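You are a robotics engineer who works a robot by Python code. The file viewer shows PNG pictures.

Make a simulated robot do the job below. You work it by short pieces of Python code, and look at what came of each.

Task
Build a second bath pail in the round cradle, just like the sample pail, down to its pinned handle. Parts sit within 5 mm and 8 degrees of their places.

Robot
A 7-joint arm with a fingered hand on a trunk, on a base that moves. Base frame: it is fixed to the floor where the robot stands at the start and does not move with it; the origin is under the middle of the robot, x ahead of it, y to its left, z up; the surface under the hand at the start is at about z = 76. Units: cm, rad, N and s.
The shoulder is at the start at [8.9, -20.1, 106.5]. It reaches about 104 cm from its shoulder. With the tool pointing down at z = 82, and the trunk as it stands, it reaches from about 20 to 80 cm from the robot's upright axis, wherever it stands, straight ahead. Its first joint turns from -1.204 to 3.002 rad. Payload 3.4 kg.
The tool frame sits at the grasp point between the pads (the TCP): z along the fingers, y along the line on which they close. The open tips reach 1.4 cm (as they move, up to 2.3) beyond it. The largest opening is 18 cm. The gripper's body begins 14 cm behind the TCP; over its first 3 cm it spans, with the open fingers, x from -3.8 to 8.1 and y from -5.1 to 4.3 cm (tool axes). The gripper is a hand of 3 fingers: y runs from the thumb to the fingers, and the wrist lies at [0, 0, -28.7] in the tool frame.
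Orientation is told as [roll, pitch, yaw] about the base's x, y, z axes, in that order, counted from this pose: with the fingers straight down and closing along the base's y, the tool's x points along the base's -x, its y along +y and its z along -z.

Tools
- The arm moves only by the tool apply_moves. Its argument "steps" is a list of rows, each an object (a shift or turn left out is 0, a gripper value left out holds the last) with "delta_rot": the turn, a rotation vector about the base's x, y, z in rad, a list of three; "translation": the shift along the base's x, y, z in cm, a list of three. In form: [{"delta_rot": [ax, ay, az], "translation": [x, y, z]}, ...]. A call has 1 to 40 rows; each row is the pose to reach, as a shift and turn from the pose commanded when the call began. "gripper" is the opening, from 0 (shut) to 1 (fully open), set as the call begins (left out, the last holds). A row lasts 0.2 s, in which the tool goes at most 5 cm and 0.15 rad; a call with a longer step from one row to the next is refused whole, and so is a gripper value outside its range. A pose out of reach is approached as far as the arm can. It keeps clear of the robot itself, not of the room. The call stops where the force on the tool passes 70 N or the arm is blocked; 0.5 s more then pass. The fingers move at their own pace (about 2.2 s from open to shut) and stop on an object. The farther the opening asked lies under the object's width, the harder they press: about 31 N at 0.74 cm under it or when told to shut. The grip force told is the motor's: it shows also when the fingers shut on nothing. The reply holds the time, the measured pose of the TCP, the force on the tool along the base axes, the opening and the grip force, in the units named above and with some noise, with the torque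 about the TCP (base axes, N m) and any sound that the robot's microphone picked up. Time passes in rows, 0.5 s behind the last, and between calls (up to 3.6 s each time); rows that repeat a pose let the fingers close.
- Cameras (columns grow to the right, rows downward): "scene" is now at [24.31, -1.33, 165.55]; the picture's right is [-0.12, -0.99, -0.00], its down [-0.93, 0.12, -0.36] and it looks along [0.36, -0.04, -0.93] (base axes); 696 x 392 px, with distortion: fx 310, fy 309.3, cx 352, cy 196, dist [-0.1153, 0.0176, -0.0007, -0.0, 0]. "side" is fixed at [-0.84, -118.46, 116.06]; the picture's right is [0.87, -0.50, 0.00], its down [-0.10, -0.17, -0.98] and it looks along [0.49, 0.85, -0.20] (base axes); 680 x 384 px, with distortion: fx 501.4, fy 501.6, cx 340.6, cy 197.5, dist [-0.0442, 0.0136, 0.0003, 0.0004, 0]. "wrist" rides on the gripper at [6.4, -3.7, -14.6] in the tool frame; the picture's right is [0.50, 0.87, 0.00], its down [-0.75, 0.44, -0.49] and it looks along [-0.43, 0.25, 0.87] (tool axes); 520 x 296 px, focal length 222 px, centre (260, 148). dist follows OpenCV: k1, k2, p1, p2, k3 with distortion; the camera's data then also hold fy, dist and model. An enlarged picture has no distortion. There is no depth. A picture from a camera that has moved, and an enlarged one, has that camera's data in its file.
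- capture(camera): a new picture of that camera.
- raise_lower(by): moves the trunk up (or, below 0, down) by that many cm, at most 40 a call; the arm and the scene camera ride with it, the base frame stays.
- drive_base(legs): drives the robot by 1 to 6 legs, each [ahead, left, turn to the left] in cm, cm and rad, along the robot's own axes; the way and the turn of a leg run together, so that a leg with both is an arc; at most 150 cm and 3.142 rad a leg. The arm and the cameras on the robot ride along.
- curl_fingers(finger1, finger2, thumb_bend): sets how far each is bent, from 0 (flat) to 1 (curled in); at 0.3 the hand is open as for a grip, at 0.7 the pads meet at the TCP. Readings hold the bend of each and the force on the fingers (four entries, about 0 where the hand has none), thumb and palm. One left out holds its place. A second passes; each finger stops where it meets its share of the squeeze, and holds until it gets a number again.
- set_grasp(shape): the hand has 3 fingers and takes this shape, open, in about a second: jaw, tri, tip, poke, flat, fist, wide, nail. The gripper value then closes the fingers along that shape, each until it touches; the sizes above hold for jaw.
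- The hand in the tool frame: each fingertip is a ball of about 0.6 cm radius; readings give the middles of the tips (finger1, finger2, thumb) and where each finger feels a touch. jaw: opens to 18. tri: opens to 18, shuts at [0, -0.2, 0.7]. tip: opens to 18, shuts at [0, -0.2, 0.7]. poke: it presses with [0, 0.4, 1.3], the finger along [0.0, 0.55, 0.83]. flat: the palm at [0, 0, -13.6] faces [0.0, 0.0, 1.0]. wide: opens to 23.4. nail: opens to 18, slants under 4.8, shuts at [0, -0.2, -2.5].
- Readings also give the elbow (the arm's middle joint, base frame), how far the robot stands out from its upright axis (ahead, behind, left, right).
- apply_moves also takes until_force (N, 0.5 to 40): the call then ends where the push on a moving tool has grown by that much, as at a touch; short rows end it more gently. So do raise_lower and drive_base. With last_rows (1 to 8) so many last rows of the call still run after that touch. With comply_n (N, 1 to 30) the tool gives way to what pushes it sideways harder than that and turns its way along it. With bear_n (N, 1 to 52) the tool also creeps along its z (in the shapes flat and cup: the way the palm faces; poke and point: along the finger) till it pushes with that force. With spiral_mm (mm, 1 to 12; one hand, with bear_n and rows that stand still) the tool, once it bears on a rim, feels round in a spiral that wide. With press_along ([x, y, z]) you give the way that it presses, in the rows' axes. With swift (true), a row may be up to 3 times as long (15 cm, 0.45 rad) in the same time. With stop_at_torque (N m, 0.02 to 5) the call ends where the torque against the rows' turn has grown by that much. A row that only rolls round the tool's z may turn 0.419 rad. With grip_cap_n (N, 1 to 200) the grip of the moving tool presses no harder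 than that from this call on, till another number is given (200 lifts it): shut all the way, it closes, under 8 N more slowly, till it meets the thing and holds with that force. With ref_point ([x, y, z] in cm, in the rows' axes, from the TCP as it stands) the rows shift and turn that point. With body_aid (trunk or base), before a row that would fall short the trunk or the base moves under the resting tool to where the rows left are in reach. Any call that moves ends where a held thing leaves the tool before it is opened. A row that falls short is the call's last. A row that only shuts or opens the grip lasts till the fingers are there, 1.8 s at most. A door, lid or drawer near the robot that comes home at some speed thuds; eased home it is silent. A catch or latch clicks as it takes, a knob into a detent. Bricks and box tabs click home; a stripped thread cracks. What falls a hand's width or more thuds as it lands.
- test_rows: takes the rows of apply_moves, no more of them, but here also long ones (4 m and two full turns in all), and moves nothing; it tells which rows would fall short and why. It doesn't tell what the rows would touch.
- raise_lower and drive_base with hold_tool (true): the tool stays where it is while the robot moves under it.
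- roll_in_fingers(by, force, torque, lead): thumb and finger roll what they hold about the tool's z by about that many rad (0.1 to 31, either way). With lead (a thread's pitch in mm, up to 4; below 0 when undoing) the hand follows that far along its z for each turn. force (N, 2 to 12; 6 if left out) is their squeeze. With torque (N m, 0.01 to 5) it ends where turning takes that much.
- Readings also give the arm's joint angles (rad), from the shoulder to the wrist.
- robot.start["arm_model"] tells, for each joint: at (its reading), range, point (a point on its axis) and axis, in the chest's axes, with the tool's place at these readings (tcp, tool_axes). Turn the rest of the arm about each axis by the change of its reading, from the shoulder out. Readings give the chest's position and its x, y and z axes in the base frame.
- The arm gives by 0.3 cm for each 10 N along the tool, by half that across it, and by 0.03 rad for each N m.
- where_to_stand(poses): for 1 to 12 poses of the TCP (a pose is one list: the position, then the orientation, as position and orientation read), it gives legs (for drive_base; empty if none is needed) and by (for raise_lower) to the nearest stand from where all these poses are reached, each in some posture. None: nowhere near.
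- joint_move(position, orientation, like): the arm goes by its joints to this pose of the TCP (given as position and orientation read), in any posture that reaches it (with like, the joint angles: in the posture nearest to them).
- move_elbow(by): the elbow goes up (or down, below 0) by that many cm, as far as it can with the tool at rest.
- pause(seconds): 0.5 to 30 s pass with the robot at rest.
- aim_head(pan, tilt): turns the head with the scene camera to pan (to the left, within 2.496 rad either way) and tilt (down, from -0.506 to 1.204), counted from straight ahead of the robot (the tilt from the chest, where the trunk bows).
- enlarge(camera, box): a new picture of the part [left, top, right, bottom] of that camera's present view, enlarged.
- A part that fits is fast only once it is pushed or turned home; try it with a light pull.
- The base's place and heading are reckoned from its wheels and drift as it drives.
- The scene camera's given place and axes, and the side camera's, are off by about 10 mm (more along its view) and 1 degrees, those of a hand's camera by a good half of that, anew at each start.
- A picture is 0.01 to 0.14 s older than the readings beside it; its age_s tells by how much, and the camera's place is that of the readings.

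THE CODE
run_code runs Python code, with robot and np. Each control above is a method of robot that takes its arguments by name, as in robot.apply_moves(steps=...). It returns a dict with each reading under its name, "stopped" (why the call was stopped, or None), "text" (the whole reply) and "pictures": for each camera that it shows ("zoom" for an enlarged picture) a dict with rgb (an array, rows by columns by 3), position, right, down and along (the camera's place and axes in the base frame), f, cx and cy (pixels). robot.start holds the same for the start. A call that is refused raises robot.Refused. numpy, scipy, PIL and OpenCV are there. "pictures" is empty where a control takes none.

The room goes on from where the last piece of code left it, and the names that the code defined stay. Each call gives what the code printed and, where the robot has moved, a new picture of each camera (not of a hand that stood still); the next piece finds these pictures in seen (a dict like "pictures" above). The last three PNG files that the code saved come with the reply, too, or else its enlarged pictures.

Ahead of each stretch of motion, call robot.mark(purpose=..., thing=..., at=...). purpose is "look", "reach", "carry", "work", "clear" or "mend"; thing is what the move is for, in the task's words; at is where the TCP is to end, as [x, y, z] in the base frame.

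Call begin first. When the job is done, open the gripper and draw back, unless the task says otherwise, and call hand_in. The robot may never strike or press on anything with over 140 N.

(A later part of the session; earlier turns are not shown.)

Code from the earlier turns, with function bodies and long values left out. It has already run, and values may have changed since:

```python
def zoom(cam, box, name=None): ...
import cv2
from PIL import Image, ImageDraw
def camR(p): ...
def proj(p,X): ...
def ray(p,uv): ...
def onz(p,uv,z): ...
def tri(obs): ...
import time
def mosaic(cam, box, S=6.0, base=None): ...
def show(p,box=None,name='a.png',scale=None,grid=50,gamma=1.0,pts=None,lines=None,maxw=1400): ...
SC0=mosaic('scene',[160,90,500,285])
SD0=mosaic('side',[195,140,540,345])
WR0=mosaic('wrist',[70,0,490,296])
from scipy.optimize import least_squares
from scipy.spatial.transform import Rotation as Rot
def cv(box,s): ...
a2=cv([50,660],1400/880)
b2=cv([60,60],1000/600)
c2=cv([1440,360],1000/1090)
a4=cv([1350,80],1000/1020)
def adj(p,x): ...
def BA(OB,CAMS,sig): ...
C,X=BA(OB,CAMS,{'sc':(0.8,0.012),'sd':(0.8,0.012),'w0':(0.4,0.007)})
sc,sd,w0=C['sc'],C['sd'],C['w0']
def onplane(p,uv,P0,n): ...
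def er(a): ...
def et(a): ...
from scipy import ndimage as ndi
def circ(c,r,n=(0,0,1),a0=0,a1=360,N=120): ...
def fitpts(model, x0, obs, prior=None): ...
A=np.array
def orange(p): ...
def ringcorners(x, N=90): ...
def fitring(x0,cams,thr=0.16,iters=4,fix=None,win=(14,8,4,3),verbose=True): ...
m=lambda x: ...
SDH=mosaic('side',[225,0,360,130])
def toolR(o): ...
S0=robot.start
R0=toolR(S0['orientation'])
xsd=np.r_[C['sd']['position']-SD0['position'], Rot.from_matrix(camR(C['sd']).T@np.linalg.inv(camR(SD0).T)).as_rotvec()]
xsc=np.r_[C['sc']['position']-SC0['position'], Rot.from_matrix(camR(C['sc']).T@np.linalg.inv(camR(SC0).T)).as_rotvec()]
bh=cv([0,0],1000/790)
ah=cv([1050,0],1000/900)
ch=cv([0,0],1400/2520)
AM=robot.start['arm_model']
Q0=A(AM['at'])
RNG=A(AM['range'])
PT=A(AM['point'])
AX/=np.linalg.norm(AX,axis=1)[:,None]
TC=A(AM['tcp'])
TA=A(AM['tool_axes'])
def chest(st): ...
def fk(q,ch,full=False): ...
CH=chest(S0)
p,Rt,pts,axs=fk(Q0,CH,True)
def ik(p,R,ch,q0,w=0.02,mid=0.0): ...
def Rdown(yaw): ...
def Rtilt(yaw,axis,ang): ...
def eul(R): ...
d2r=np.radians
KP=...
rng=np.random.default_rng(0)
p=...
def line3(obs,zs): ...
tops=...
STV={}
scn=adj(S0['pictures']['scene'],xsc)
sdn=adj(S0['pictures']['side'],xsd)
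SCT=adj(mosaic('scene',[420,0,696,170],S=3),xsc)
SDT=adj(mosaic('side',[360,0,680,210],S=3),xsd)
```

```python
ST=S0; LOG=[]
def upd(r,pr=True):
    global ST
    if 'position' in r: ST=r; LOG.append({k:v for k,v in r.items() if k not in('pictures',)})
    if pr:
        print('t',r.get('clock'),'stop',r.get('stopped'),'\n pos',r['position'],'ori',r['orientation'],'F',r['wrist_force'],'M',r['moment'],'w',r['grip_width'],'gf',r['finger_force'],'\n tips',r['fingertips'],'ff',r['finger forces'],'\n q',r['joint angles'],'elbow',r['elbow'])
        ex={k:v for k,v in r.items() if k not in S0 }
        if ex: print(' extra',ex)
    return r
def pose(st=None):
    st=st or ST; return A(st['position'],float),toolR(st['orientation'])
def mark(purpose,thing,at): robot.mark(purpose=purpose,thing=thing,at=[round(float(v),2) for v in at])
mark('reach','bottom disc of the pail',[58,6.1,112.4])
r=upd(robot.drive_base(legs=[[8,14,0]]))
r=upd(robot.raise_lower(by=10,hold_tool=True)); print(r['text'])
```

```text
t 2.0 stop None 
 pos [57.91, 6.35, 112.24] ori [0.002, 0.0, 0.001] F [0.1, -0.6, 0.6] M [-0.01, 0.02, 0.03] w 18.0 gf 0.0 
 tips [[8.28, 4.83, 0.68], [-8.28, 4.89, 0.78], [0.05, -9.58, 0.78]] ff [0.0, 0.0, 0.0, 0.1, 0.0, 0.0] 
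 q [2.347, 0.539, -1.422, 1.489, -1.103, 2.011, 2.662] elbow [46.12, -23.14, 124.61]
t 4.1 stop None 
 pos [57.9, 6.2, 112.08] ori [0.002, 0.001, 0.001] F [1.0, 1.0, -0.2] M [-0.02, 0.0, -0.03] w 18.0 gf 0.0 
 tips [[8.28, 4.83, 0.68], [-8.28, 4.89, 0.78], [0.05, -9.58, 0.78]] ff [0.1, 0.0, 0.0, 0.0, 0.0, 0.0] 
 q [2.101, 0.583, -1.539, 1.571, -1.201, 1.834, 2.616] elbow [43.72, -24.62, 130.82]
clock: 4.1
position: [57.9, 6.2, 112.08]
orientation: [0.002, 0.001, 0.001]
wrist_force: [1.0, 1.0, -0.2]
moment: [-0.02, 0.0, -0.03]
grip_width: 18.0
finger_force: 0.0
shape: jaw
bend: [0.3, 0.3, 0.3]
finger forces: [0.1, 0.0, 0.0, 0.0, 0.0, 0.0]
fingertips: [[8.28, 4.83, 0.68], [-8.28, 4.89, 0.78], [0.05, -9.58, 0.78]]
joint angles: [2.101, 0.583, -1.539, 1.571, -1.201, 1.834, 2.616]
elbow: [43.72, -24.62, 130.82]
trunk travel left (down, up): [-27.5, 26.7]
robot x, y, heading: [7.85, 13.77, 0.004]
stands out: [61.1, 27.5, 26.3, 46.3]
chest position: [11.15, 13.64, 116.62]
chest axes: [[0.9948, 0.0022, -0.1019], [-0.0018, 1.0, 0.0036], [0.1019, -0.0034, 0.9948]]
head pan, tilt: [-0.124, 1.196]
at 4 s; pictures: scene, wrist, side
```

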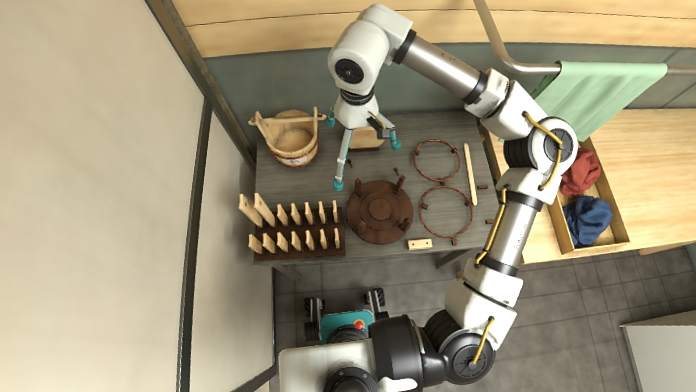

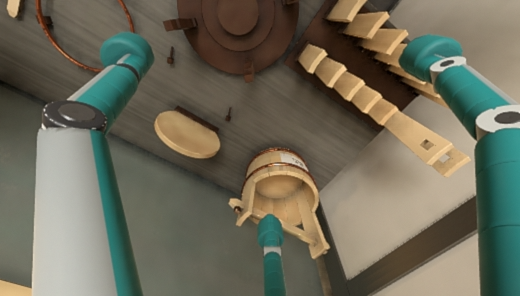

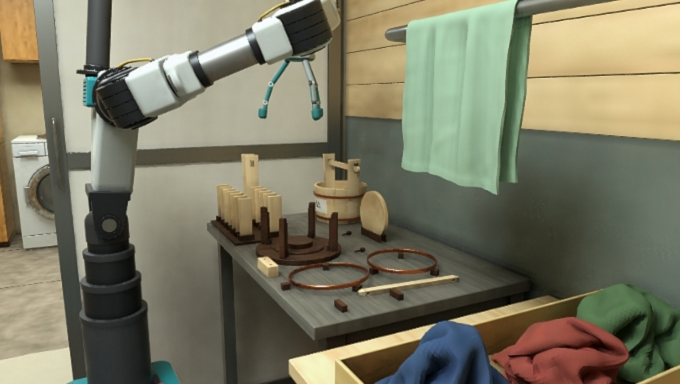

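```python
src=r'''
class Mesh:
    def __init__(s,V,faces,name='',use=True):
        s.V=np.array(V,float); s.faces=faces; s.name=name; s.use=use
    def moved(s,R,t,name=None):
        m=Mesh(s.V@np.array(R).T+np.array(t),s.faces,name or s.name,s.use); return m
_topo={}
def topo(m):
    k=id(m.faces)
    if k not in _topo:
        E={}; T=[]
        for i,f in enumerate(m.faces):
            for j in range(len(f)): E.setdefault(tuple(sorted((f[j],f[(j+1)%len(f)]))),[]).append(i)
            for j in range(1,len(f)-1): T.append((f[0],f[j],f[j+1]))
        _topo[k]=(m.faces,np.array([list(e)+[v[0],v[-1]] for e,v in E.items()]),np.array(T))
    return _topo[k][1:]
def fnorm(m):
    N=[]
    for f in m.faces:
        P=m.V[list(f)]; n=np.cross(P-P[0],np.roll(P,-1,0)-P[0]).sum(0); N.append(n/(np.linalg.norm(n)+1e-12))
    return np.array(N)
_fc={}
def loft(rings,name='',cap=True,closed=False,strip=False):
    # rings: k x n x 3, each counter-clockwise about the loft direction
    rings=np.array(rings,float); k,n,_=rings.shape; key=(k,n,cap,closed,strip)
    if key not in _fc:
        F=[]
        for a in range(k if closed else k-1):
            b=(a+1)%k
            for j in range(n): F.append((a*n+j,a*n+(j+1)%n,b*n+(j+1)%n,b*n+j))
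        if cap and not closed:
            if strip:
                for j in range(n//2-1):
                    F.append((j+1,j,n-1-j,n-2-j)); o=(k-1)*n; F.append((o+j,o+j+1,o+n-2-j,o+n-1-j))
            else:
                F.append(tuple(range(n-1,-1,-1))); F.append(tuple(range((k-1)*n,k*n)))
        _fc[key]=F
    return Mesh(rings.reshape(-1,3),_fc[key],name)
def Rz(a): return Rot.from_rotvec([0,0,a]).as_matrix()
def Rv(v): return Rot.from_rotvec(np.array(v,float)).as_matrix()
def rect(x0,x1,y0,y1,z): return [[x0,y0,z],[x1,y0,z],[x1,y1,z],[x0,y1,z]]
def boxm(x0,x1,y0,y1,z0,z1,name=''): return loft([rect(x0,x1,y0,y1,z0),rect(x0,x1,y0,y1,z1)],name)
def lathe(prof,name='',closed=False,N=48):
    t=np.arange(N)*2*np.pi/N; k=1+(np.pi/N)**2/3
    return loft([np.c_[k*r*np.cos(t),k*r*np.sin(t),np.full(N,z)] for r,z in prof],name,closed=closed)
def hoopm(Ro,t=0.32,h=0.8,name='hoop'): return lathe([(Ro,-h/2),(Ro,h/2),(Ro-t,h/2),(Ro-t,-h/2)],name,closed=True)
def stavem(L=12.0,w0=3.48,dw=0.0335,t=0.87,name='stave'):
    # local: +x outward (convex), z along the stave from its foot, origin mid-thickness on the centre line
    rs=[]
    for z in(0,L):
        w=w0+dw*z; a=np.radians(12.75); Ro=w/2/np.sin(a); th=np.linspace(-a,a,7); c=t/2-Ro
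        rs.append(np.r_[np.c_[c+Ro*np.cos(th),Ro*np.sin(th),np.full(7,z)],np.c_[c+(Ro-t)*np.cos(th),(Ro-t)*np.sin(th),np.full(7,z)][::-1]])
    return loft(rs,name,strip=True)
def visible(o,P,meshes,eps=0.06):
    vis=np.ones(len(P),bool); D=P-o; Ln=np.linalg.norm(D,axis=1); D=D/Ln[:,None]
    for m in meshes:
        c=m.V.mean(0); rad=np.linalg.norm(m.V-c,axis=1).max(); tt=D@(c-o)
        cand=np.where(vis&(((c-o)@(c-o)-tt*tt)<rad*rad)&(tt-rad<Ln))[0]
        if len(cand)==0: continue
        T=topo(m)[1]; a=m.V[T[:,0]]; e1=m.V[T[:,1]]-a; e2=m.V[T[:,2]]-a; s=o-a
        n=np.cross(e1,e2); d=D[cand]; det=-(d@n.T); det[abs(det)<1e-12]=1e-12
        u=d@np.cross(e2,s).T/det; v=d@np.cross(s,e1).T/det; t=(s*n).sum(1)/det
        hit=(u>1e-4)&(v>1e-4)&(u+v<1+1e-6)&(t>0)&(t<Ln[cand,None]-eps)
        vis[cand[hit.any(1)]]=False
    return vis
def samples(p,meshes,sp=6,occ=(),sharp=30):
    o=np.array(p['position'],float); H,W=p['rgb'].shape[:2]; out=[]; off=0; al=np.array(p['along'])
    for m in meshes:
        if m.use:
            E,_=topo(m); N=fnorm(m); a=m.V[E[:,0]]; b=m.V[E[:,1]]; v=o-(a+b)/2
            f1=(N[E[:,2]]*v).sum(1)>0; f2=(N[E[:,3]]*v).sum(1)>0; sh=(N[E[:,2]]*N[E[:,3]]).sum(1)<np.cos(np.radians(sharp))
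            ok=((f1!=f2)|(sh&f1&f2))&((a-o)@al>2)&((b-o)@al>2)
            if ok.any():
                L=np.linalg.norm(proj(p,a[ok])-proj(p,b[ok]),axis=1)
                for e,l,sil in zip(E[ok],L,(f1!=f2)[ok]):
                    if l<2.5: continue
                    n=int(min(max(1,l//sp),200))
                    for t in (np.arange(n)+.5)/n: out.append((off+e[0],off+e[1],t,sil))
        off+=len(m.V)
    if not out: return np.zeros(0,int),np.zeros(0,int),np.zeros(0),np.zeros(0,bool)
    out=np.array(out); i0=out[:,0].astype(int); i1=out[:,1].astype(int); t=out[:,2]; V=np.concatenate([m.V for m in meshes])
    P=V[i0]*(1-t[:,None])+V[i1]*t[:,None]; uv=proj(p,P); k=(uv[:,0]>4)&(uv[:,0]<W-4)&(uv[:,1]>4)&(uv[:,1]<H-4)
    k[k]=visible(o,P[k],list(meshes)+list(occ))
    return i0[k],i1[k],t[k],out[k,3]>0
def feat(p):
    if '_f' not in p:
        im=p['rgb'].astype(np.float32); f=np.log(im+25)
        f=cv2.GaussianBlur(f,(0,0),0.9)
        r,g,b=im[...,0],im[...,1],im[...,2]
        bad=((g-r>14)&(b-r>8))|(im.sum(2)<3)
        p['_f']=f; p['_bad']=cv2.dilate(cv2.morphologyEx(bad.astype(np.uint8),cv2.MORPH_OPEN,np.ones((3,3))),np.ones((9,9)))>0
    return p['_f'],p['_bad']
def match(p,meshes,win,sp=6,occ=(),gmin=0.02):
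    i0,i1,t,sil=samples(p,meshes,sp,occ); V=np.concatenate([m.V for m in meshes])
    if len(t)==0: return i0,i1,t,np.zeros((0,2)),np.zeros((0,2)),np.zeros(0)
    P=V[i0]*(1-t[:,None])+V[i1]*t[:,None]; uv=proj(p,P); T=proj(p,V[i1])-proj(p,V[i0]); T/=np.linalg.norm(T,axis=1)[:,None]; N=np.c_[T[:,1],-T[:,0]]
    f,bad=feat(p); s=np.arange(-win-1,win+1.01,0.5); G=0
    prof=0
    for dt in(-2,0,2):
        Q=uv[:,None]+s[None,:,None]*N[:,None]+dt*T[:,None]
        prof=prof+np.stack([ndi.map_coordinates(f[...,c],[Q[...,1]-.5,Q[...,0]-.5],order=1,mode='nearest') for c in range(3)],-1)/3
    g=np.linalg.norm(prof[:,2:]-prof[:,:-2],axis=2); s=s[1:-1]
    pk=np.zeros_like(g,bool); pk[:,1:-1]=(g[:,1:-1]>=g[:,:-2])&(g[:,1:-1]>g[:,2:])
    sc_=g*pk*np.exp(-(s/win)**2*0.9); k=np.clip(sc_.argmax(1),1,len(s)-2); ii=np.arange(len(k))
    den=g[ii,k-1]-2*g[ii,k]+g[ii,k+1]; d=s[k]+0.5*np.clip(0.5*(g[ii,k-1]-g[ii,k+1])/np.where(abs(den)<1e-9,-1e-9,den),-1,1)
    q=uv+d[:,None]*N; H,W=bad.shape
    ok=(sc_[ii,k]>0)&(g[ii,k]>gmin)&~bad[np.clip(q[:,1].astype(int),0,H-1),np.clip(q[:,0].astype(int),0,W-1)]
    w=np.sqrt(np.clip(g[ii,k]/0.12,0.15,1))
    return i0[ok],i1[ok],t[ok],q[ok],N[ok],w[ok]
def efit(fn,x0,wins=(10,5,3),prior=None,sp=6,verbose=True,fs=0.7):
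    # fn(x) -> list of (camera, meshes, occluders)
    x=np.array(x0,float)
    for win in wins:
        D=[match(p,ms,win,sp,oc) for p,ms,oc in fn(x)]
        def res(y,pr=True):
            r=[]; Vc={}
            for (p,ms,oc),(i0,i1,t,q,N,w) in zip(fn(y),D):
                if len(t)==0: continue
                if id(ms) not in Vc: Vc[id(ms)]=(ms,np.concatenate([m.V for m in ms]))
                V=Vc[id(ms)][1]; r.append(w*((proj(p,V[i0]*(1-t[:,None])+V[i1]*t[:,None])-q)*N).sum(1))
            if prior and pr: r.append(np.array(prior(y),float))
            return np.concatenate(r)
        nd=len(res(x,False)); f=max(fs,win/6)
        def loss(z):
            o=np.array([np.log1p(z),1/(1+z),-1/(1+z)**2]); o[0,nd:]=z[nd:]; o[1,nd:]=1; o[2,nd:]=0; return o
        s=least_squares(res,x,loss=loss,f_scale=f,x_scale='jac',max_nfev=25); x=s.x
    r=res(x,False)
    if verbose: print('n',[len(d[2]) for d in D],'med %.2f'%np.median(abs(r)),'in1px %.2f'%(abs(r)<1).mean())
    return x
def overlay(p,meshes,box=None,name='a.png',occ=(),scale=None,gamma=0.8,grid=50,sp=5,pts=None,maxw=1400,col=(0,255,0)):
    show(p,box,name,scale=scale,grid=grid,gamma=gamma,pts=pts,maxw=maxw)
    im=p['rgb']; box=box or [0,0,im.shape[1],im.shape[0]]; box=[int(max(0,box[0])),int(max(0,box[1])),int(min(im.shape[1],box[2])),int(min(im.shape[0],box[3]))]
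    I=Image.open(name); s=I.size[0]/(box[2]-box[0]); d=ImageDraw.Draw(I)
    i0,i1,t,_=samples(p,meshes,max(1.5,sp/s),occ); V=np.concatenate([m.V for m in meshes])
    if len(t):
        for u,v in proj(p,V[i0]*(1-t[:,None])+V[i1]*t[:,None]): d.point([((u-box[0])*s,(v-box[1])*s),((u-box[0])*s-1,(v-box[1])*s)],fill=col)
    I.save(name)
def boxof(p,P,m=30):
    uv=proj(p,P); return [uv[:,0].min()-m,uv[:,1].min()-m,uv[:,0].max()+m,uv[:,1].max()+m]
'''
open('tools.py','w').write(src); exec(src)
ST1=ST
SC1=mosaic('scene',[232,100,505,270],S=5); WR1=mosaic('wrist',[20,0,490,275],S=4); SDH1=mosaic('side',[245,20,340,130],S=6)
show(WR1,name='a.png',grid=100); show(SC1,name='b.png',grid=100); show(SDH1,name='c.png')
```

```text
a.png box [0, 0, 1880, 1100] scale 0.745
b.png box [0, 0, 1424, 885] scale 0.983
c.png box [0, 0, 689, 667] scale 1.499
at 4 s; pictures: a.png, b.png, c.png
```

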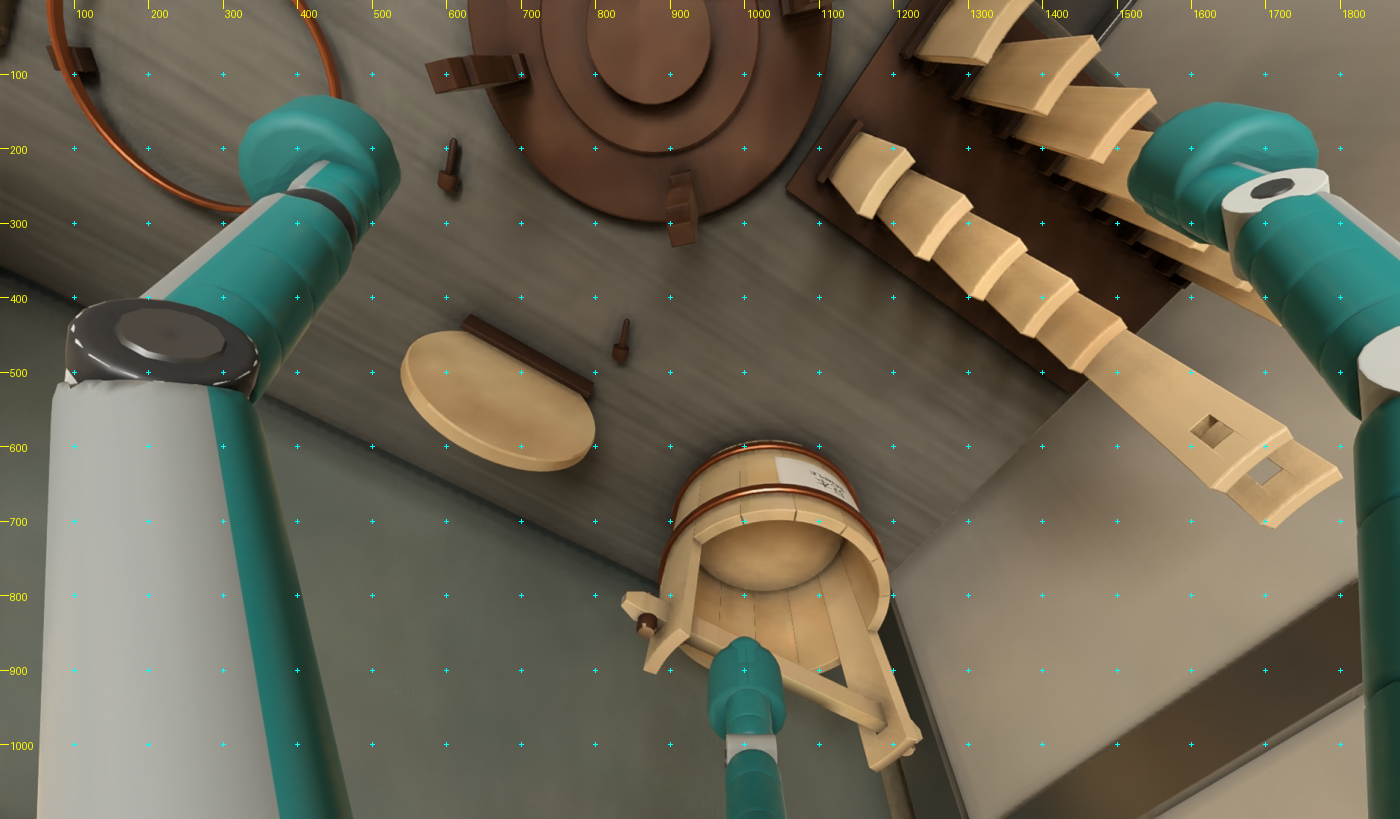

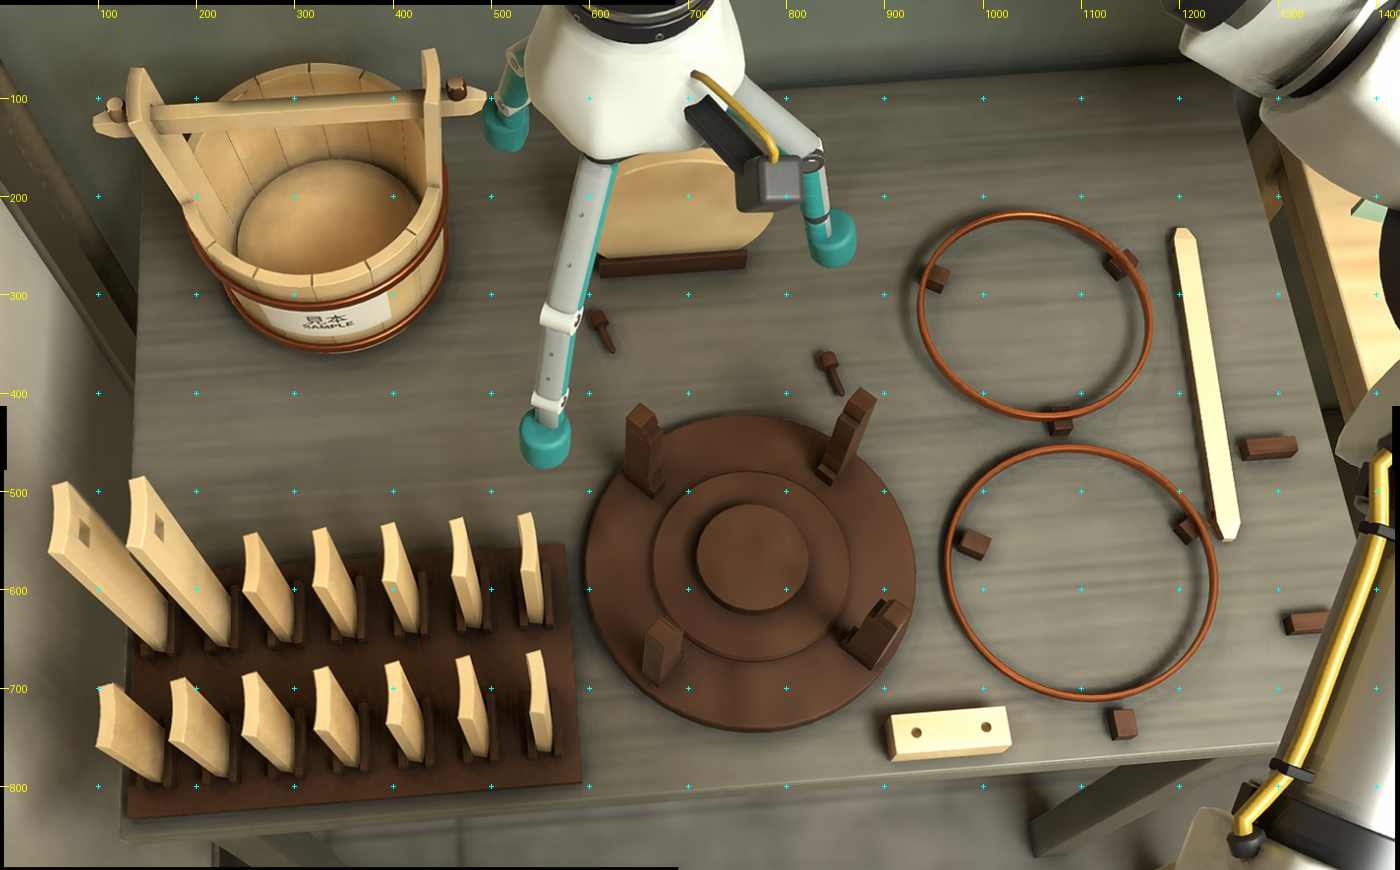

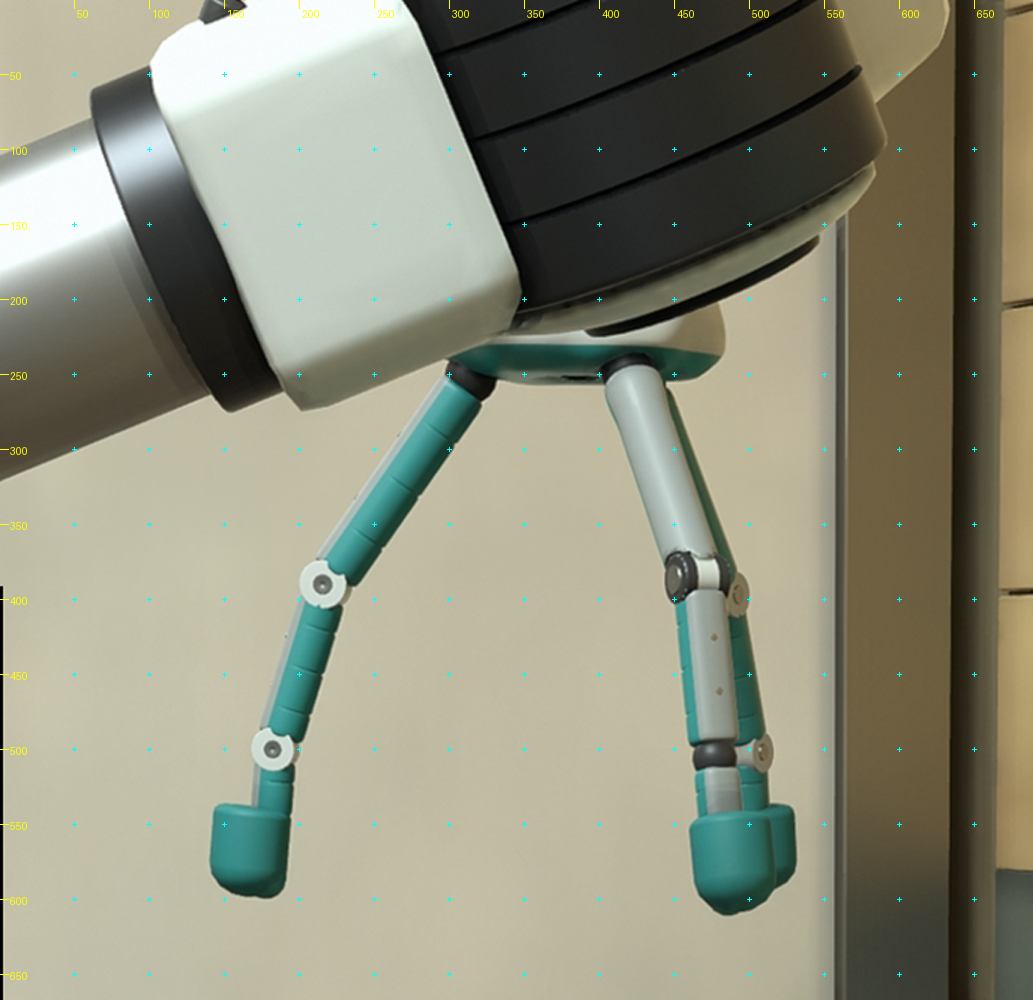

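```python
src2=r'''
def discm(R=7.04,t=1.2,c=0.16): return lathe([(R-c,-t/2),(R,-t/2+c),(R,t/2-c),(R-c,t/2)],'disc')
def Rn(nx,ny):
    n=np.array([nx,ny,1.]); n/=np.linalg.norm(n); v=np.cross([0,0,1],n); s=np.linalg.norm(v)
    return Rv(v*(np.arcsin(min(s,1))/s if s>1e-9 else 1))
def handlem(L=24.9,w=1.2,h=1.65,tl=1.1,wt=0.7,ht=0.85):
    # local z along the bar, x = w (across), y = h (along the pin holes)
    return loft([rect(-a/2,a/2,-b/2,b/2,z) for a,b,z in[(wt,ht,-L/2),(w,h,-L/2+tl),(w,h,L/2-tl),(wt,ht,L/2)]],'handle')
def pinm(rh=0.62,lh=1.1,rs=0.25,ls=2.3):
    # local z from the head's underside towards its top
    return lathe([(rs*0.5,-ls),(rs,-ls+0.2),(rs,0),(rh,0.001),(rh,lh-0.12),(rh-0.12,lh)],'pin',N=20)
def world(W):
    M={}; R=Rz(W['yaw']); c=np.array([W['cx'],W['cy'],0]); zt=W['zt']
    M['base']=lathe([(W['Rb'],zt),(W['Rb'],W['zb'])],'base').moved(R,c)
    M['step']=lathe([(W['Rs'],W['zb']),(W['Rs'],W['zs']-0.1),(W['Rs']-0.15,W['zs'])],'step').moved(R,c)
    M['ped']=lathe([(W['Rp'],W['zs']),(W['Rp'],W['zp'])],'ped').moved(R,c)
    ro,hw=W['pro'],W['phw']
    pr=[(W['p0'],W['zb']),(W['p0'],W['zl']),(W['p1'],W['zl']+.001),(W['p1'],W['zl']+0.65),(W['p2'],W['zl']+1.35),(W['p2'],W['zu']),(W['p3'],W['zu']+.001),(W['p3'],W['zu']+0.75),(W['p4'],W['zpt'])]
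    post=loft([rect(r,ro,-hw,hw,z) for r,z in pr],'post')
    for k in range(4): M['post%d'%k]=post.moved(Rz(W['yaw']+np.pi/4+k*np.pi/2),c)
    M['rack']=boxm(W['rx0'],W['rx1'],W['ry0'],W['ry1'],zt,W['zr']).moved(R,c)
    S=stavem(W['L'],W['w0'],W['dw'],W['t']); T=stavem(W['LT'],W['w0'],W['dw'],W['t'])
    for row,nm in enumerate('NF'):
        for i in range(7):
            o=np.array([W['sx']+row*W['sdx'],W['sy']+i*W['sdy'],W['zr']]); tall=(row==1 and i>=5)
            M[nm+str(i)]=(T if tall else S).moved(R@Rz(-np.pi/2),c+R@o,nm+str(i))
            for s_,y in((0,-0.62),(1,0.82)):
                m=boxm(-2.15,2.15,y-0.2*1 -(0.15 if s_==0 else -0.1),y+0.2-(0.15 if s_==0 else -0.1),0,1.55).moved(R,c+R@o); m.use=False; M['rail%s%d%d'%(nm,i,s_)]=m
    M['block']=boxm(-W['bw'],W['bw'],-W['bl'],W['bl'],zt,W['bz']).moved(R,[W['bx'],W['by'],0])
    sp=np.array([W['spx'],W['spy'],0])
    M['sample']=lathe([(W['sR0'],zt+0.05),(W['sR1'],W['sz']),(W['sR1']-W['t'],W['sz']),(W['sR0']-W['t'],zt+0.05)],'sample',closed=True).moved(R,sp)
    M['sfloor']=lathe([(7.2,78),(7.2,W['sz']-9)]).moved(R,sp); M['sfloor'].use=False
    M['shU']=hoopm(W['RU']).moved(R,sp+[0,0,W['szU']]); M['shD']=hoopm(W['RD']).moved(R,sp+[0,0,W['szD']])
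    lean=np.arctan2(W['sR1']-W['sR0'],W['sz']-zt)
    for k,s_ in enumerate((1,-1)):
        Rk=R@Rz(s_*np.pi/2); M['sT%d'%k]=T.moved(Rk@Rv([0,lean,0]),sp+Rk@[W['sR0']-W['t']/2,0,zt+0.05])
    H=handlem(W['hL'],W['hw'],W['hh'])
    M['shandle']=H.moved(R@Rv([np.pi/2,0,0]),sp+[0,W['shy'],W['shz']])
    M['hoopS']=hoopm(W['RD']).moved(np.eye(3),[W['hsx'],W['hsy'],W['hsz']])
    M['hoopL']=hoopm(W['RU']).moved(Rn(W['hlnx'],W['hlny']),[W['hlx'],W['hly'],W['hlz']])
    M['disc']=discm(W['dR'],W['dt']).moved(R@Rv([0,np.pi/2+W['dlean'],0]),[W['dx'],W['dy'],W['dz']])
    for k,x in enumerate((-0.87,0.87)):
        M['hold%d'%k]=boxm(x-0.2,x+0.2,-5.45,5.45,zt,78.5+zt-76.3).moved(R,[W['dx'],W['dy'],0]); M['hold%d'%k].use=False
    M['handle']=H.moved(Rz(W['hyaw'])@Rv([0,np.pi/2,0]),[W['hx'],W['hy'],W['hz']])
    return M
'''
open('tools2.py','w').write(src2); exec(src2)
yaw=d2r(-2.45); Rl=Rz(yaw); c0=A([52.06,-1.39,0]); L_=lambda p:(A(p)-c0)@Rl
print(L_(X['rackNR']),L_(X['rackNL']),L_(X['rackFR']),L_(STV['N0'][:2].mean(0)),L_(STV['N6'][:2].mean(0)),L_(STV['F0'][:2].mean(0)))
s0=L_(STV['N0'][:2].mean(0))
W=dict(yaw=yaw,cx=52.06,cy=-1.39,zt=76.3,Rb=11.28,zb=77.8,Rs=6.82,zs=78.2,Rp=3.77,zp=79.6,pro=10.74,phw=0.63,p0=8.1,p1=8.55,p2=8.71,p3=9.2,p4=9.52,zl=79.25,zu=86.58,zpt=87.97,
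 rx0=-13.7,rx1=2.7,ry0=12.5,ry1=41.9,zr=77.25,L=12.02,LT=21.4,w0=3.48,dw=0.0335,t=0.87,sx=s0[0],sy=s0[1]+0.22,sdx=8.72,sdy=4.17,
 bx=38.96,by=-12.37,bw=1.26,bl=3.78,bz=78.98,spx=80.09,spy=25.27,sR0=7.9,sR1=8.86,sz=88.27,RU=9.11,RD=8.45,szU=85.58,szD=78.23,hL=24.9,hw=1.2,hh=1.65,shy=0,shz=94.95,
 hsx=68.49,hsy=-24.875,hsz=78.12,hlx=49.06,hly=-23.74,hlz=77.5,hlnx=-0.016,hlny=0.074,dR=7.04,dt=1.2,dlean=0.0,dx=77.06,dy=0.54,dz=83.3,hx=62.38,hy=-36.35,hz=76.8,hyaw=np.arctan2(-2.88,22.47))
def relcam(p_new,p_ref_nom,p_ref_adj):
    # same mount error as the reference picture
    Rn_,Rr,Ra=camR(p_new),camR(p_ref_nom),camR(p_ref_adj); q={k:v for k,v in p_new.items()}
    q['position']=A(p_new['position'])+Rn_.T@(Rr@(A(p_ref_adj['position'])-p_ref_nom['position']))
    Rq=Ra@Rr.T@Rn_; q['right'],q['down'],q['along']=Rq; return q
sc1=relcam(SC1,SC0,sc); w1=relcam(WR1,WR0,w0)
MW=list(world(W).values())
for p in(sc,sd,w0,sc1,w1): feat(p)
def fitcam(p,ms,wins=(16,8,4,2.5),occ=(),sig=(1.5,0.03),sp=8):
    feat(p); x=efit(lambda x:[(adj(p,x),ms,occ)],np.zeros(6),wins,prior=lambda x:np.r_[x[:3]/sig[0],x[3:]/sig[1]],sp=sp); print('cam',x[:3],np.degrees(x[3:])); return adj(p,x)
t=time.time(); sc1=fitcam(sc1,MW); w1=fitcam(w1,MW); print(time.time()-t)
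overlay(sc1,MW,name='a.png'); overlay(w1,MW,name='b.png'); overlay(sd,MW,[60,60,1650,1050],name='c.png')
```

```text
[-13.69  12.46  77.32] [-13.71  41.91  77.34] [ 2.68 12.51 76.94] [-9.92 14.43 89.27] [-9.92 39.46 89.27] [-1.21 14.44 89.27]
n [2512] med 0.45 in1px 0.82
cam [-0.05  0.11 -0.24] [-0.06 -0.18 -0.09]
n [2084] med 0.57 in1px 0.71
cam [-0.11  0.01 -0.19] [-0.01 -0.23 -0.09]
3.346531867980957
a.png box [0, 0, 1424, 885] scale 0.983
b.png box [0, 0, 1880, 1100] scale 0.745
c.png box [60, 60, 1650, 1050] scale 0.881
at 4 s; pictures: a.png, b.png, c.png
```

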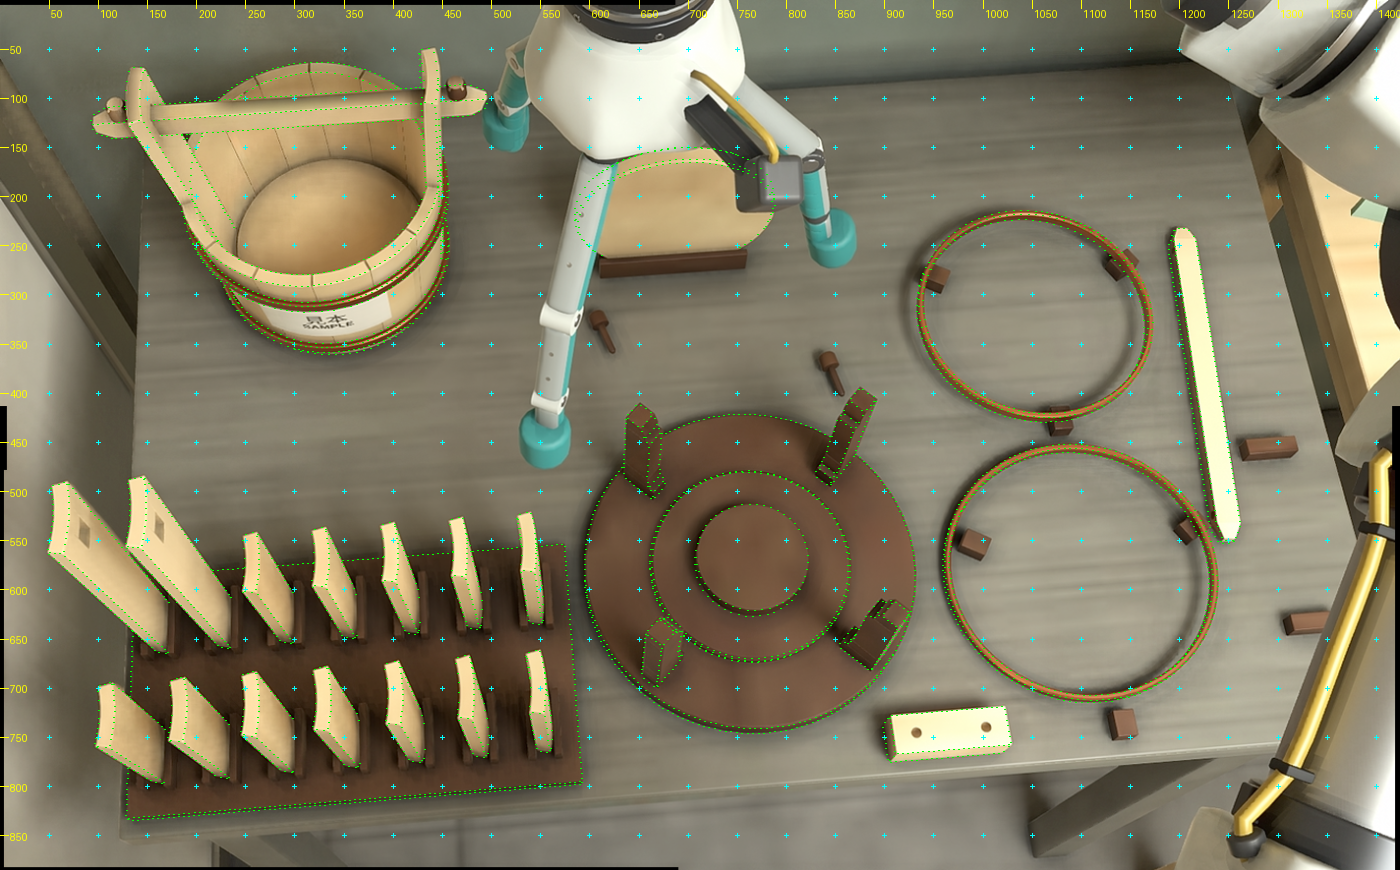

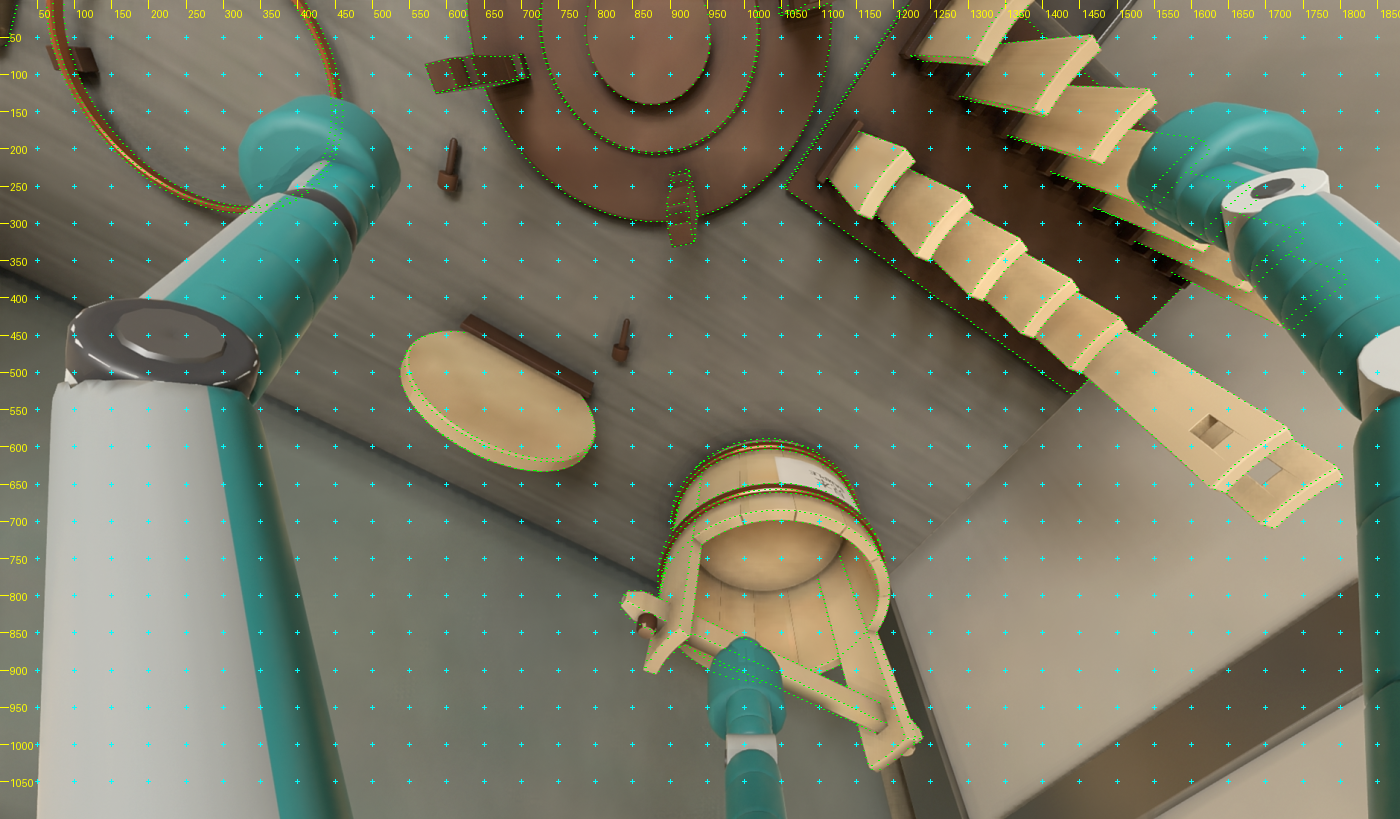

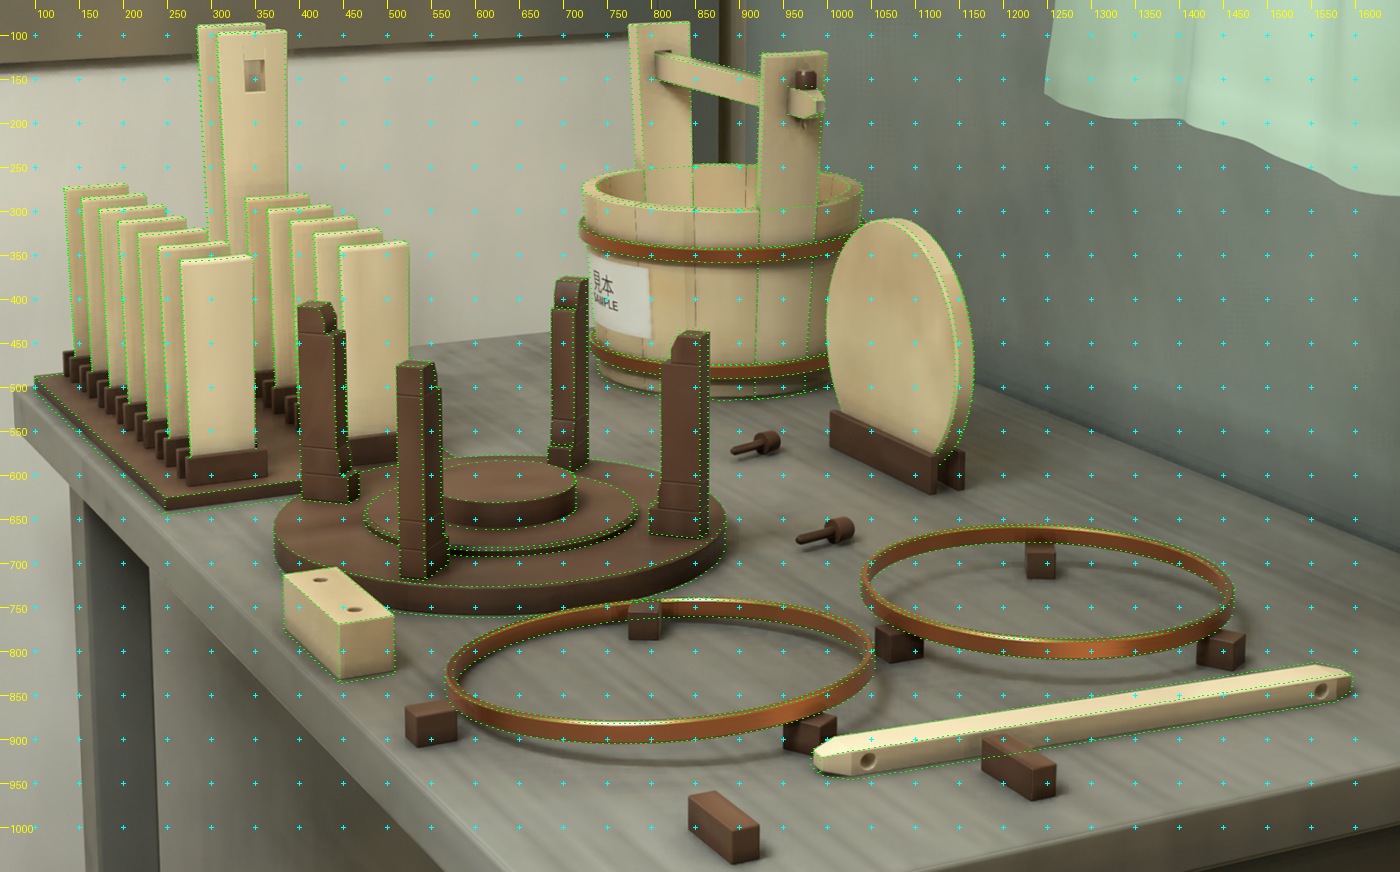

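```python
def jointfit(W,cams,fixed=('cx','cy','yaw','zt','spx'),wins=(4,2.5),worldfn=None,sp=9):
    worldfn=worldfn or world
    ks=[k for k in W if k not in fixed]; w0_=A([W[k] for k in ks]); n=len(ks); cache={}
    for p in cams: feat(p)
    def fn(x):
        key=x[:n].tobytes()
        if key not in cache:
            if len(cache)>3: cache.pop(list(cache)[1])
            cache[key]=list(worldfn(dict(W,**dict(zip(ks,w0_+x[:n])))).values())
        ms=cache[key]
        return [(adj(p,x[n+6*i:n+6*i+6]),ms,()) for i,p in enumerate(cams)]
    x=efit(fn,np.zeros(n+6*len(cams)),wins,prior=lambda x:np.r_[x[:n]/0.3,x[n:]/1.0],sp=sp)
    return dict(W,**dict(zip(ks,w0_+x[:n]))),[adj(p,x[n+6*i:n+6*i+6]) for i,p in enumerate(cams)],x[n:].reshape(-1,6)
t=time.time()
W1,(sc,sd,w0,sc1,w1),dx=jointfit(W,[sc,sd,w0,sc1,w1]); print(time.time()-t)
print({k:round(float(v),3) for k,v in W1.items()}); print(np.c_[dx[:,:3],np.degrees(dx[:,3:])])
sdh=relcam(SDH,SD0,sd); sdh1=relcam(SDH1,SD0,sd)
caps0=A([tri([(sc,u),(sdh,v),(w0,w)])[0] for u,v,w in [(ah(144,920),bh(223,886),ch(1202,197)),(ah(72,370),bh(708,881),ch(669,775)),(ah(623,566),bh(682,898),ch(191,175))]])
a8=cv([0,0],1400/1424); b8=cv([0,0],1000/667)
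caps1=A([tri([(sc1,u),(sdh1,v)])[0] for u,v in [(a8(545,438),b8(250,850)),(a8(506,126),b8(759,845)),(a8(833,238),b8(731,862))]])
for cp,s in((caps0,S0),(caps1,ST1)): print(cp,cp.mean(0),s['position'],A(s['position'])-cp.mean(0),np.linalg.norm(cp-cp.mean(0),axis=1))
for a_,b_ in((w0,WR0),(w1,WR1),(sc,SC0),(sc1,SC1),(sd,SD0)):
    print(a_['position'],b_['position'],A(b_['position'])-a_['position'],np.degrees(Rot.from_matrix(camR(b_).T@camR(a_)).as_rotvec()))
```

```text
n [3238, 2964, 3406, 2242, 1854] med 0.33 in1px 0.84
25.350183486938477
{'yaw': -0.043, 'cx': 52.06, 'cy': -1.39, 'zt': 76.3, 'Rb': 11.317, 'zb': 77.632, 'Rs': 6.824, 'zs': 78.177, 'Rp': 3.757, 'zp': 79.472, 'pro': 10.739, 'phw': 0.685, 'p0': 8.118, 'p1': 8.563, 'p2': 8.725, 'p3': 9.19, 'p4': 9.537, 'zl': 79.057, 'zu': 86.479, 'zpt': 87.828, 'rx0': -13.719, 'rx1': 2.773, 'ry0': 12.555, 'ry1': 41.922, 'zr': 77.054, 'L': 11.906, 'LT': 21.362, 'w0': 3.476, 'dw': 0.038, 't': 0.898, 'sx': -9.953, 'sy': 14.722, 'sdx': 8.751, 'sdy': 4.178, 'bx': 38.949, 'by': -12.384, 'bw': 1.274, 'bl': 3.777, 'bz': 78.861, 'spx': 80.09, 'spy': 25.304, 'sR0': 7.855, 'sR1': 8.898, 'sz': 88.128, 'RU': 9.082, 'RD': 8.442, 'szU': 85.47, 'szD': 78.104, 'hL': 24.794, 'hw': 1.034, 'hh': 1.648, 'shy': -0.01, 'shz': 94.85, 'hsx': 68.456, 'hsy': -24.889, 'hsz': 78.147, 'hlx': 49.028, 'hly': -23.784, 'hlz': 77.45, 'hlnx': -0.023, 'hlny': 0.079, 'dR': 7.045, 'dt': 1.218, 'dlean': 0.001, 'dx': 77.046, 'dy': 0.537, 'dz': 83.277, 'hx': 62.409, 'hy': -36.377, 'hz': 76.868, 'hyaw': -0.128}
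[[-0.37  0.19 -0.18 -0.13 -0.24  0.01]
 [-0.3   0.03  0.26 -0.26 -0.23 -0.03]
 [-0.23  0.07 -0.19 -0.11 -0.3   0.05]
 [-0.25  0.21 -0.05 -0.1  -0.11 -0.01]
 [-0.1   0.04 -0.1  -0.05 -0.13  0.  ]]
[[ 39.92  -2.1  112.6 ]
 [ 57.19  -2.   112.56]
 [ 48.62 -17.1  112.61]] [ 48.58  -7.06 112.59] [49.98, -7.88, 112.37] [ 1.4  -0.82 -0.22] [ 9.98  9.99 10.03]
[[ 47.9   12.   112.43]
 [ 65.09  12.06 112.4 ]
 [ 56.6   -2.89 112.5 ]] [ 56.53   7.06 112.44] [57.9, 6.2, 112.08] [ 1.37 -0.86 -0.36] [9.94 9.92 9.95]
[ 43.26 -11.49 126.4 ] [ 43.3  -11.48 126.78] [0.04 0.01 0.38] [-0.18  0.39 -0.88]
[ 51.28   2.62 126.31] [ 51.3    2.64 126.79] [0.02 0.02 0.48] [-0.23  0.46 -0.75]
[ 23.9   -1.2  165.75] [ 24.31  -1.33 165.55] [ 0.41 -0.13 -0.2 ] [0.61 0.16 0.01]
[ 19.98  12.85 176.3 ] [ 20.31  12.6  176.22] [ 0.33 -0.25 -0.08] [0.64 0.21 0.13]
[  -2.17 -118.02  116.71] [  -0.84 -118.46  116.06] [ 1.33 -0.44 -0.65] [0.21 0.39 0.02]
at 4 s; pictures: none, as the robot has not moved
```

```python
src3=r'''
from scipy.spatial.transform import Slerp
def plan(wps,v=3.5,w=0.13,blend=3.0,ramp=2.5,p0=None,R0=None,vend=0.0):
    # wps: list of (p,R[,v]); returns list of absolute poses, one per row
    if p0 is None: p0,R0=pose()
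    P=[np.array(p0,float)]+[np.array(a[0],float) for a in wps]; Rs=[R0]+[a[1] for a in wps]; Vs=[a[2] if len(a)>2 else v for a in wps]
    dP=[];dQ=[];dV=[]
    for i in range(len(wps)):
        rv=Rot.from_matrix(Rs[i+1]@Rs[i].T).as_rotvec(); L=max(np.linalg.norm(P[i+1]-P[i]),np.linalg.norm(rv)*v/w*0.999,1e-3); n=max(2,int(L/0.05))
        for t in np.arange(n)/n: dP.append(P[i]+t*(P[i+1]-P[i])); dV.append(Vs[i])
        dQ.append((Rot.from_rotvec(np.outer(np.arange(n)/n,rv))*Rot.from_matrix(Rs[i])).as_quat())
    dP=np.array(dP+[P[-1]]); dQ=np.concatenate(dQ+[Rot.from_matrix(Rs[-1]).as_quat()[None]]); dV=np.array(dV+[Vs[-1]])
    for i in range(1,len(dQ)):
        if dQ[i]@dQ[i-1]<0: dQ[i]*=-1
    k=int(blend/0.05)
    if k>1 and len(wps)>1:
        k=min(k,len(dP)-1); ker=np.hanning(2*k+3)[1:-1]; ker/=ker.sum()
        sm=lambda Z:np.stack([np.convolve(np.r_[2*z[0]-z[k:0:-1],z,2*z[-1]-z[-2:-k-2:-1]],ker,'valid') for z in Z.T],1)
        dP=sm(dP); dQ=sm(dQ)
    RR=Rot.from_quat(dQ)
    c=np.maximum(np.linalg.norm(np.diff(dP,axis=0),axis=1)/dV[:-1],(RR[1:]*RR[:-1].inv()).magnitude()/w)+1e-9
    s=np.r_[0,np.cumsum(c)]; S=s[-1]; a=1.0/ramp
    mid=(s[1:]+s[:-1])/2; sp=np.minimum(1,np.minimum(np.sqrt(2*a*mid),np.sqrt(vend**2+2*a*(S-mid))))
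    T=np.r_[0,np.cumsum(c/sp)]; n=max(1,int(np.ceil(T[-1]))); tt=np.arange(1,n+1)/n*T[-1]
    u=np.interp(tt,T,np.arange(len(T))); sl=Slerp(np.arange(len(T)),RR)
    return [(np.array([np.interp(x,np.arange(len(T)),dP[:,j]) for j in range(3)]),sl(min(x,len(T)-1)).as_matrix()) for x in u]
def rows_of(path,p0=None,R0=None):
    if p0 is None: p0,R0=pose()
    out=[]; prev=np.zeros(3)
    for p,R in path:
        rv=Rot.from_matrix(R@R0.T).as_rotvec(); n=np.linalg.norm(rv)
        if n>1e-6:
            alt=rv*(1-2*np.pi/n)
            if np.linalg.norm(alt-prev)<np.linalg.norm(rv-prev): rv=alt
        prev=rv; out.append({'translation':[round(float(x),3) for x in p-p0],'delta_rot':[round(float(x),4) for x in rv]})
    return out
def test(path):
    r=robot.test_rows(steps=rows_of(path)); print(len(path),'rows:',r.get('text')); return r
def run(path,pr=True,**kw):
    return upd(robot.apply_moves(steps=rows_of(path),**kw),pr)
def go(wps,v=3.5,w=0.13,blend=3.0,ramp=2.5,pr=True,hold=0,**kw):
    path=plan(wps,v,w,blend,ramp); return run(path+[path[-1]]*hold,pr,**kw)
def still(n=1,pr=True,**kw): return upd(robot.apply_moves(steps=[{'translation':[0,0,0]}]*n,**kw),pr)
'''
open('tools3.py','w').write(src3); exec(src3)
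tgt=A([78.0,-0.2,97.0]); path=plan([([72,1,106],Rdown(d2r(60))),(tgt,Rdown(d2r(87)))],blend=6)
print(A([p for p,_ in path])); r=test(path); print(r.keys())
```

```text
[[ 58.26   6.07 111.92]
 [ 59.23   5.71 111.51]
 [ 60.76   5.14 110.85]
 [ 62.4    4.54 110.14]
 [ 64.03   3.94 109.43]
 [ 65.67   3.33 108.73]
 [ 67.31   2.73 108.02]
 [ 68.94   2.13 107.32]
 [ 70.58   1.53 106.57]
 [ 72.19   1.02 105.35]
 [ 73.75   0.65 103.36]
 [ 75.3    0.34 101.05]
 [ 76.74   0.05  98.89]
 [ 77.66  -0.13  97.51]
 [ 78.    -0.2   97.  ]]
15 rows: every row is in reach
fingertips at the last pose, as now bent (base frame): [[72.6, -8.0, 96.6], [73.5, 8.5, 96.6], [87.4, -0.5, 96.6]]
dict_keys(['stopped', 'text', 'every row is in reach', 'fingertips at the last pose, as now bent (base frame)', 'pictures'])
at 4 s; pictures: scene, wrist, side
```

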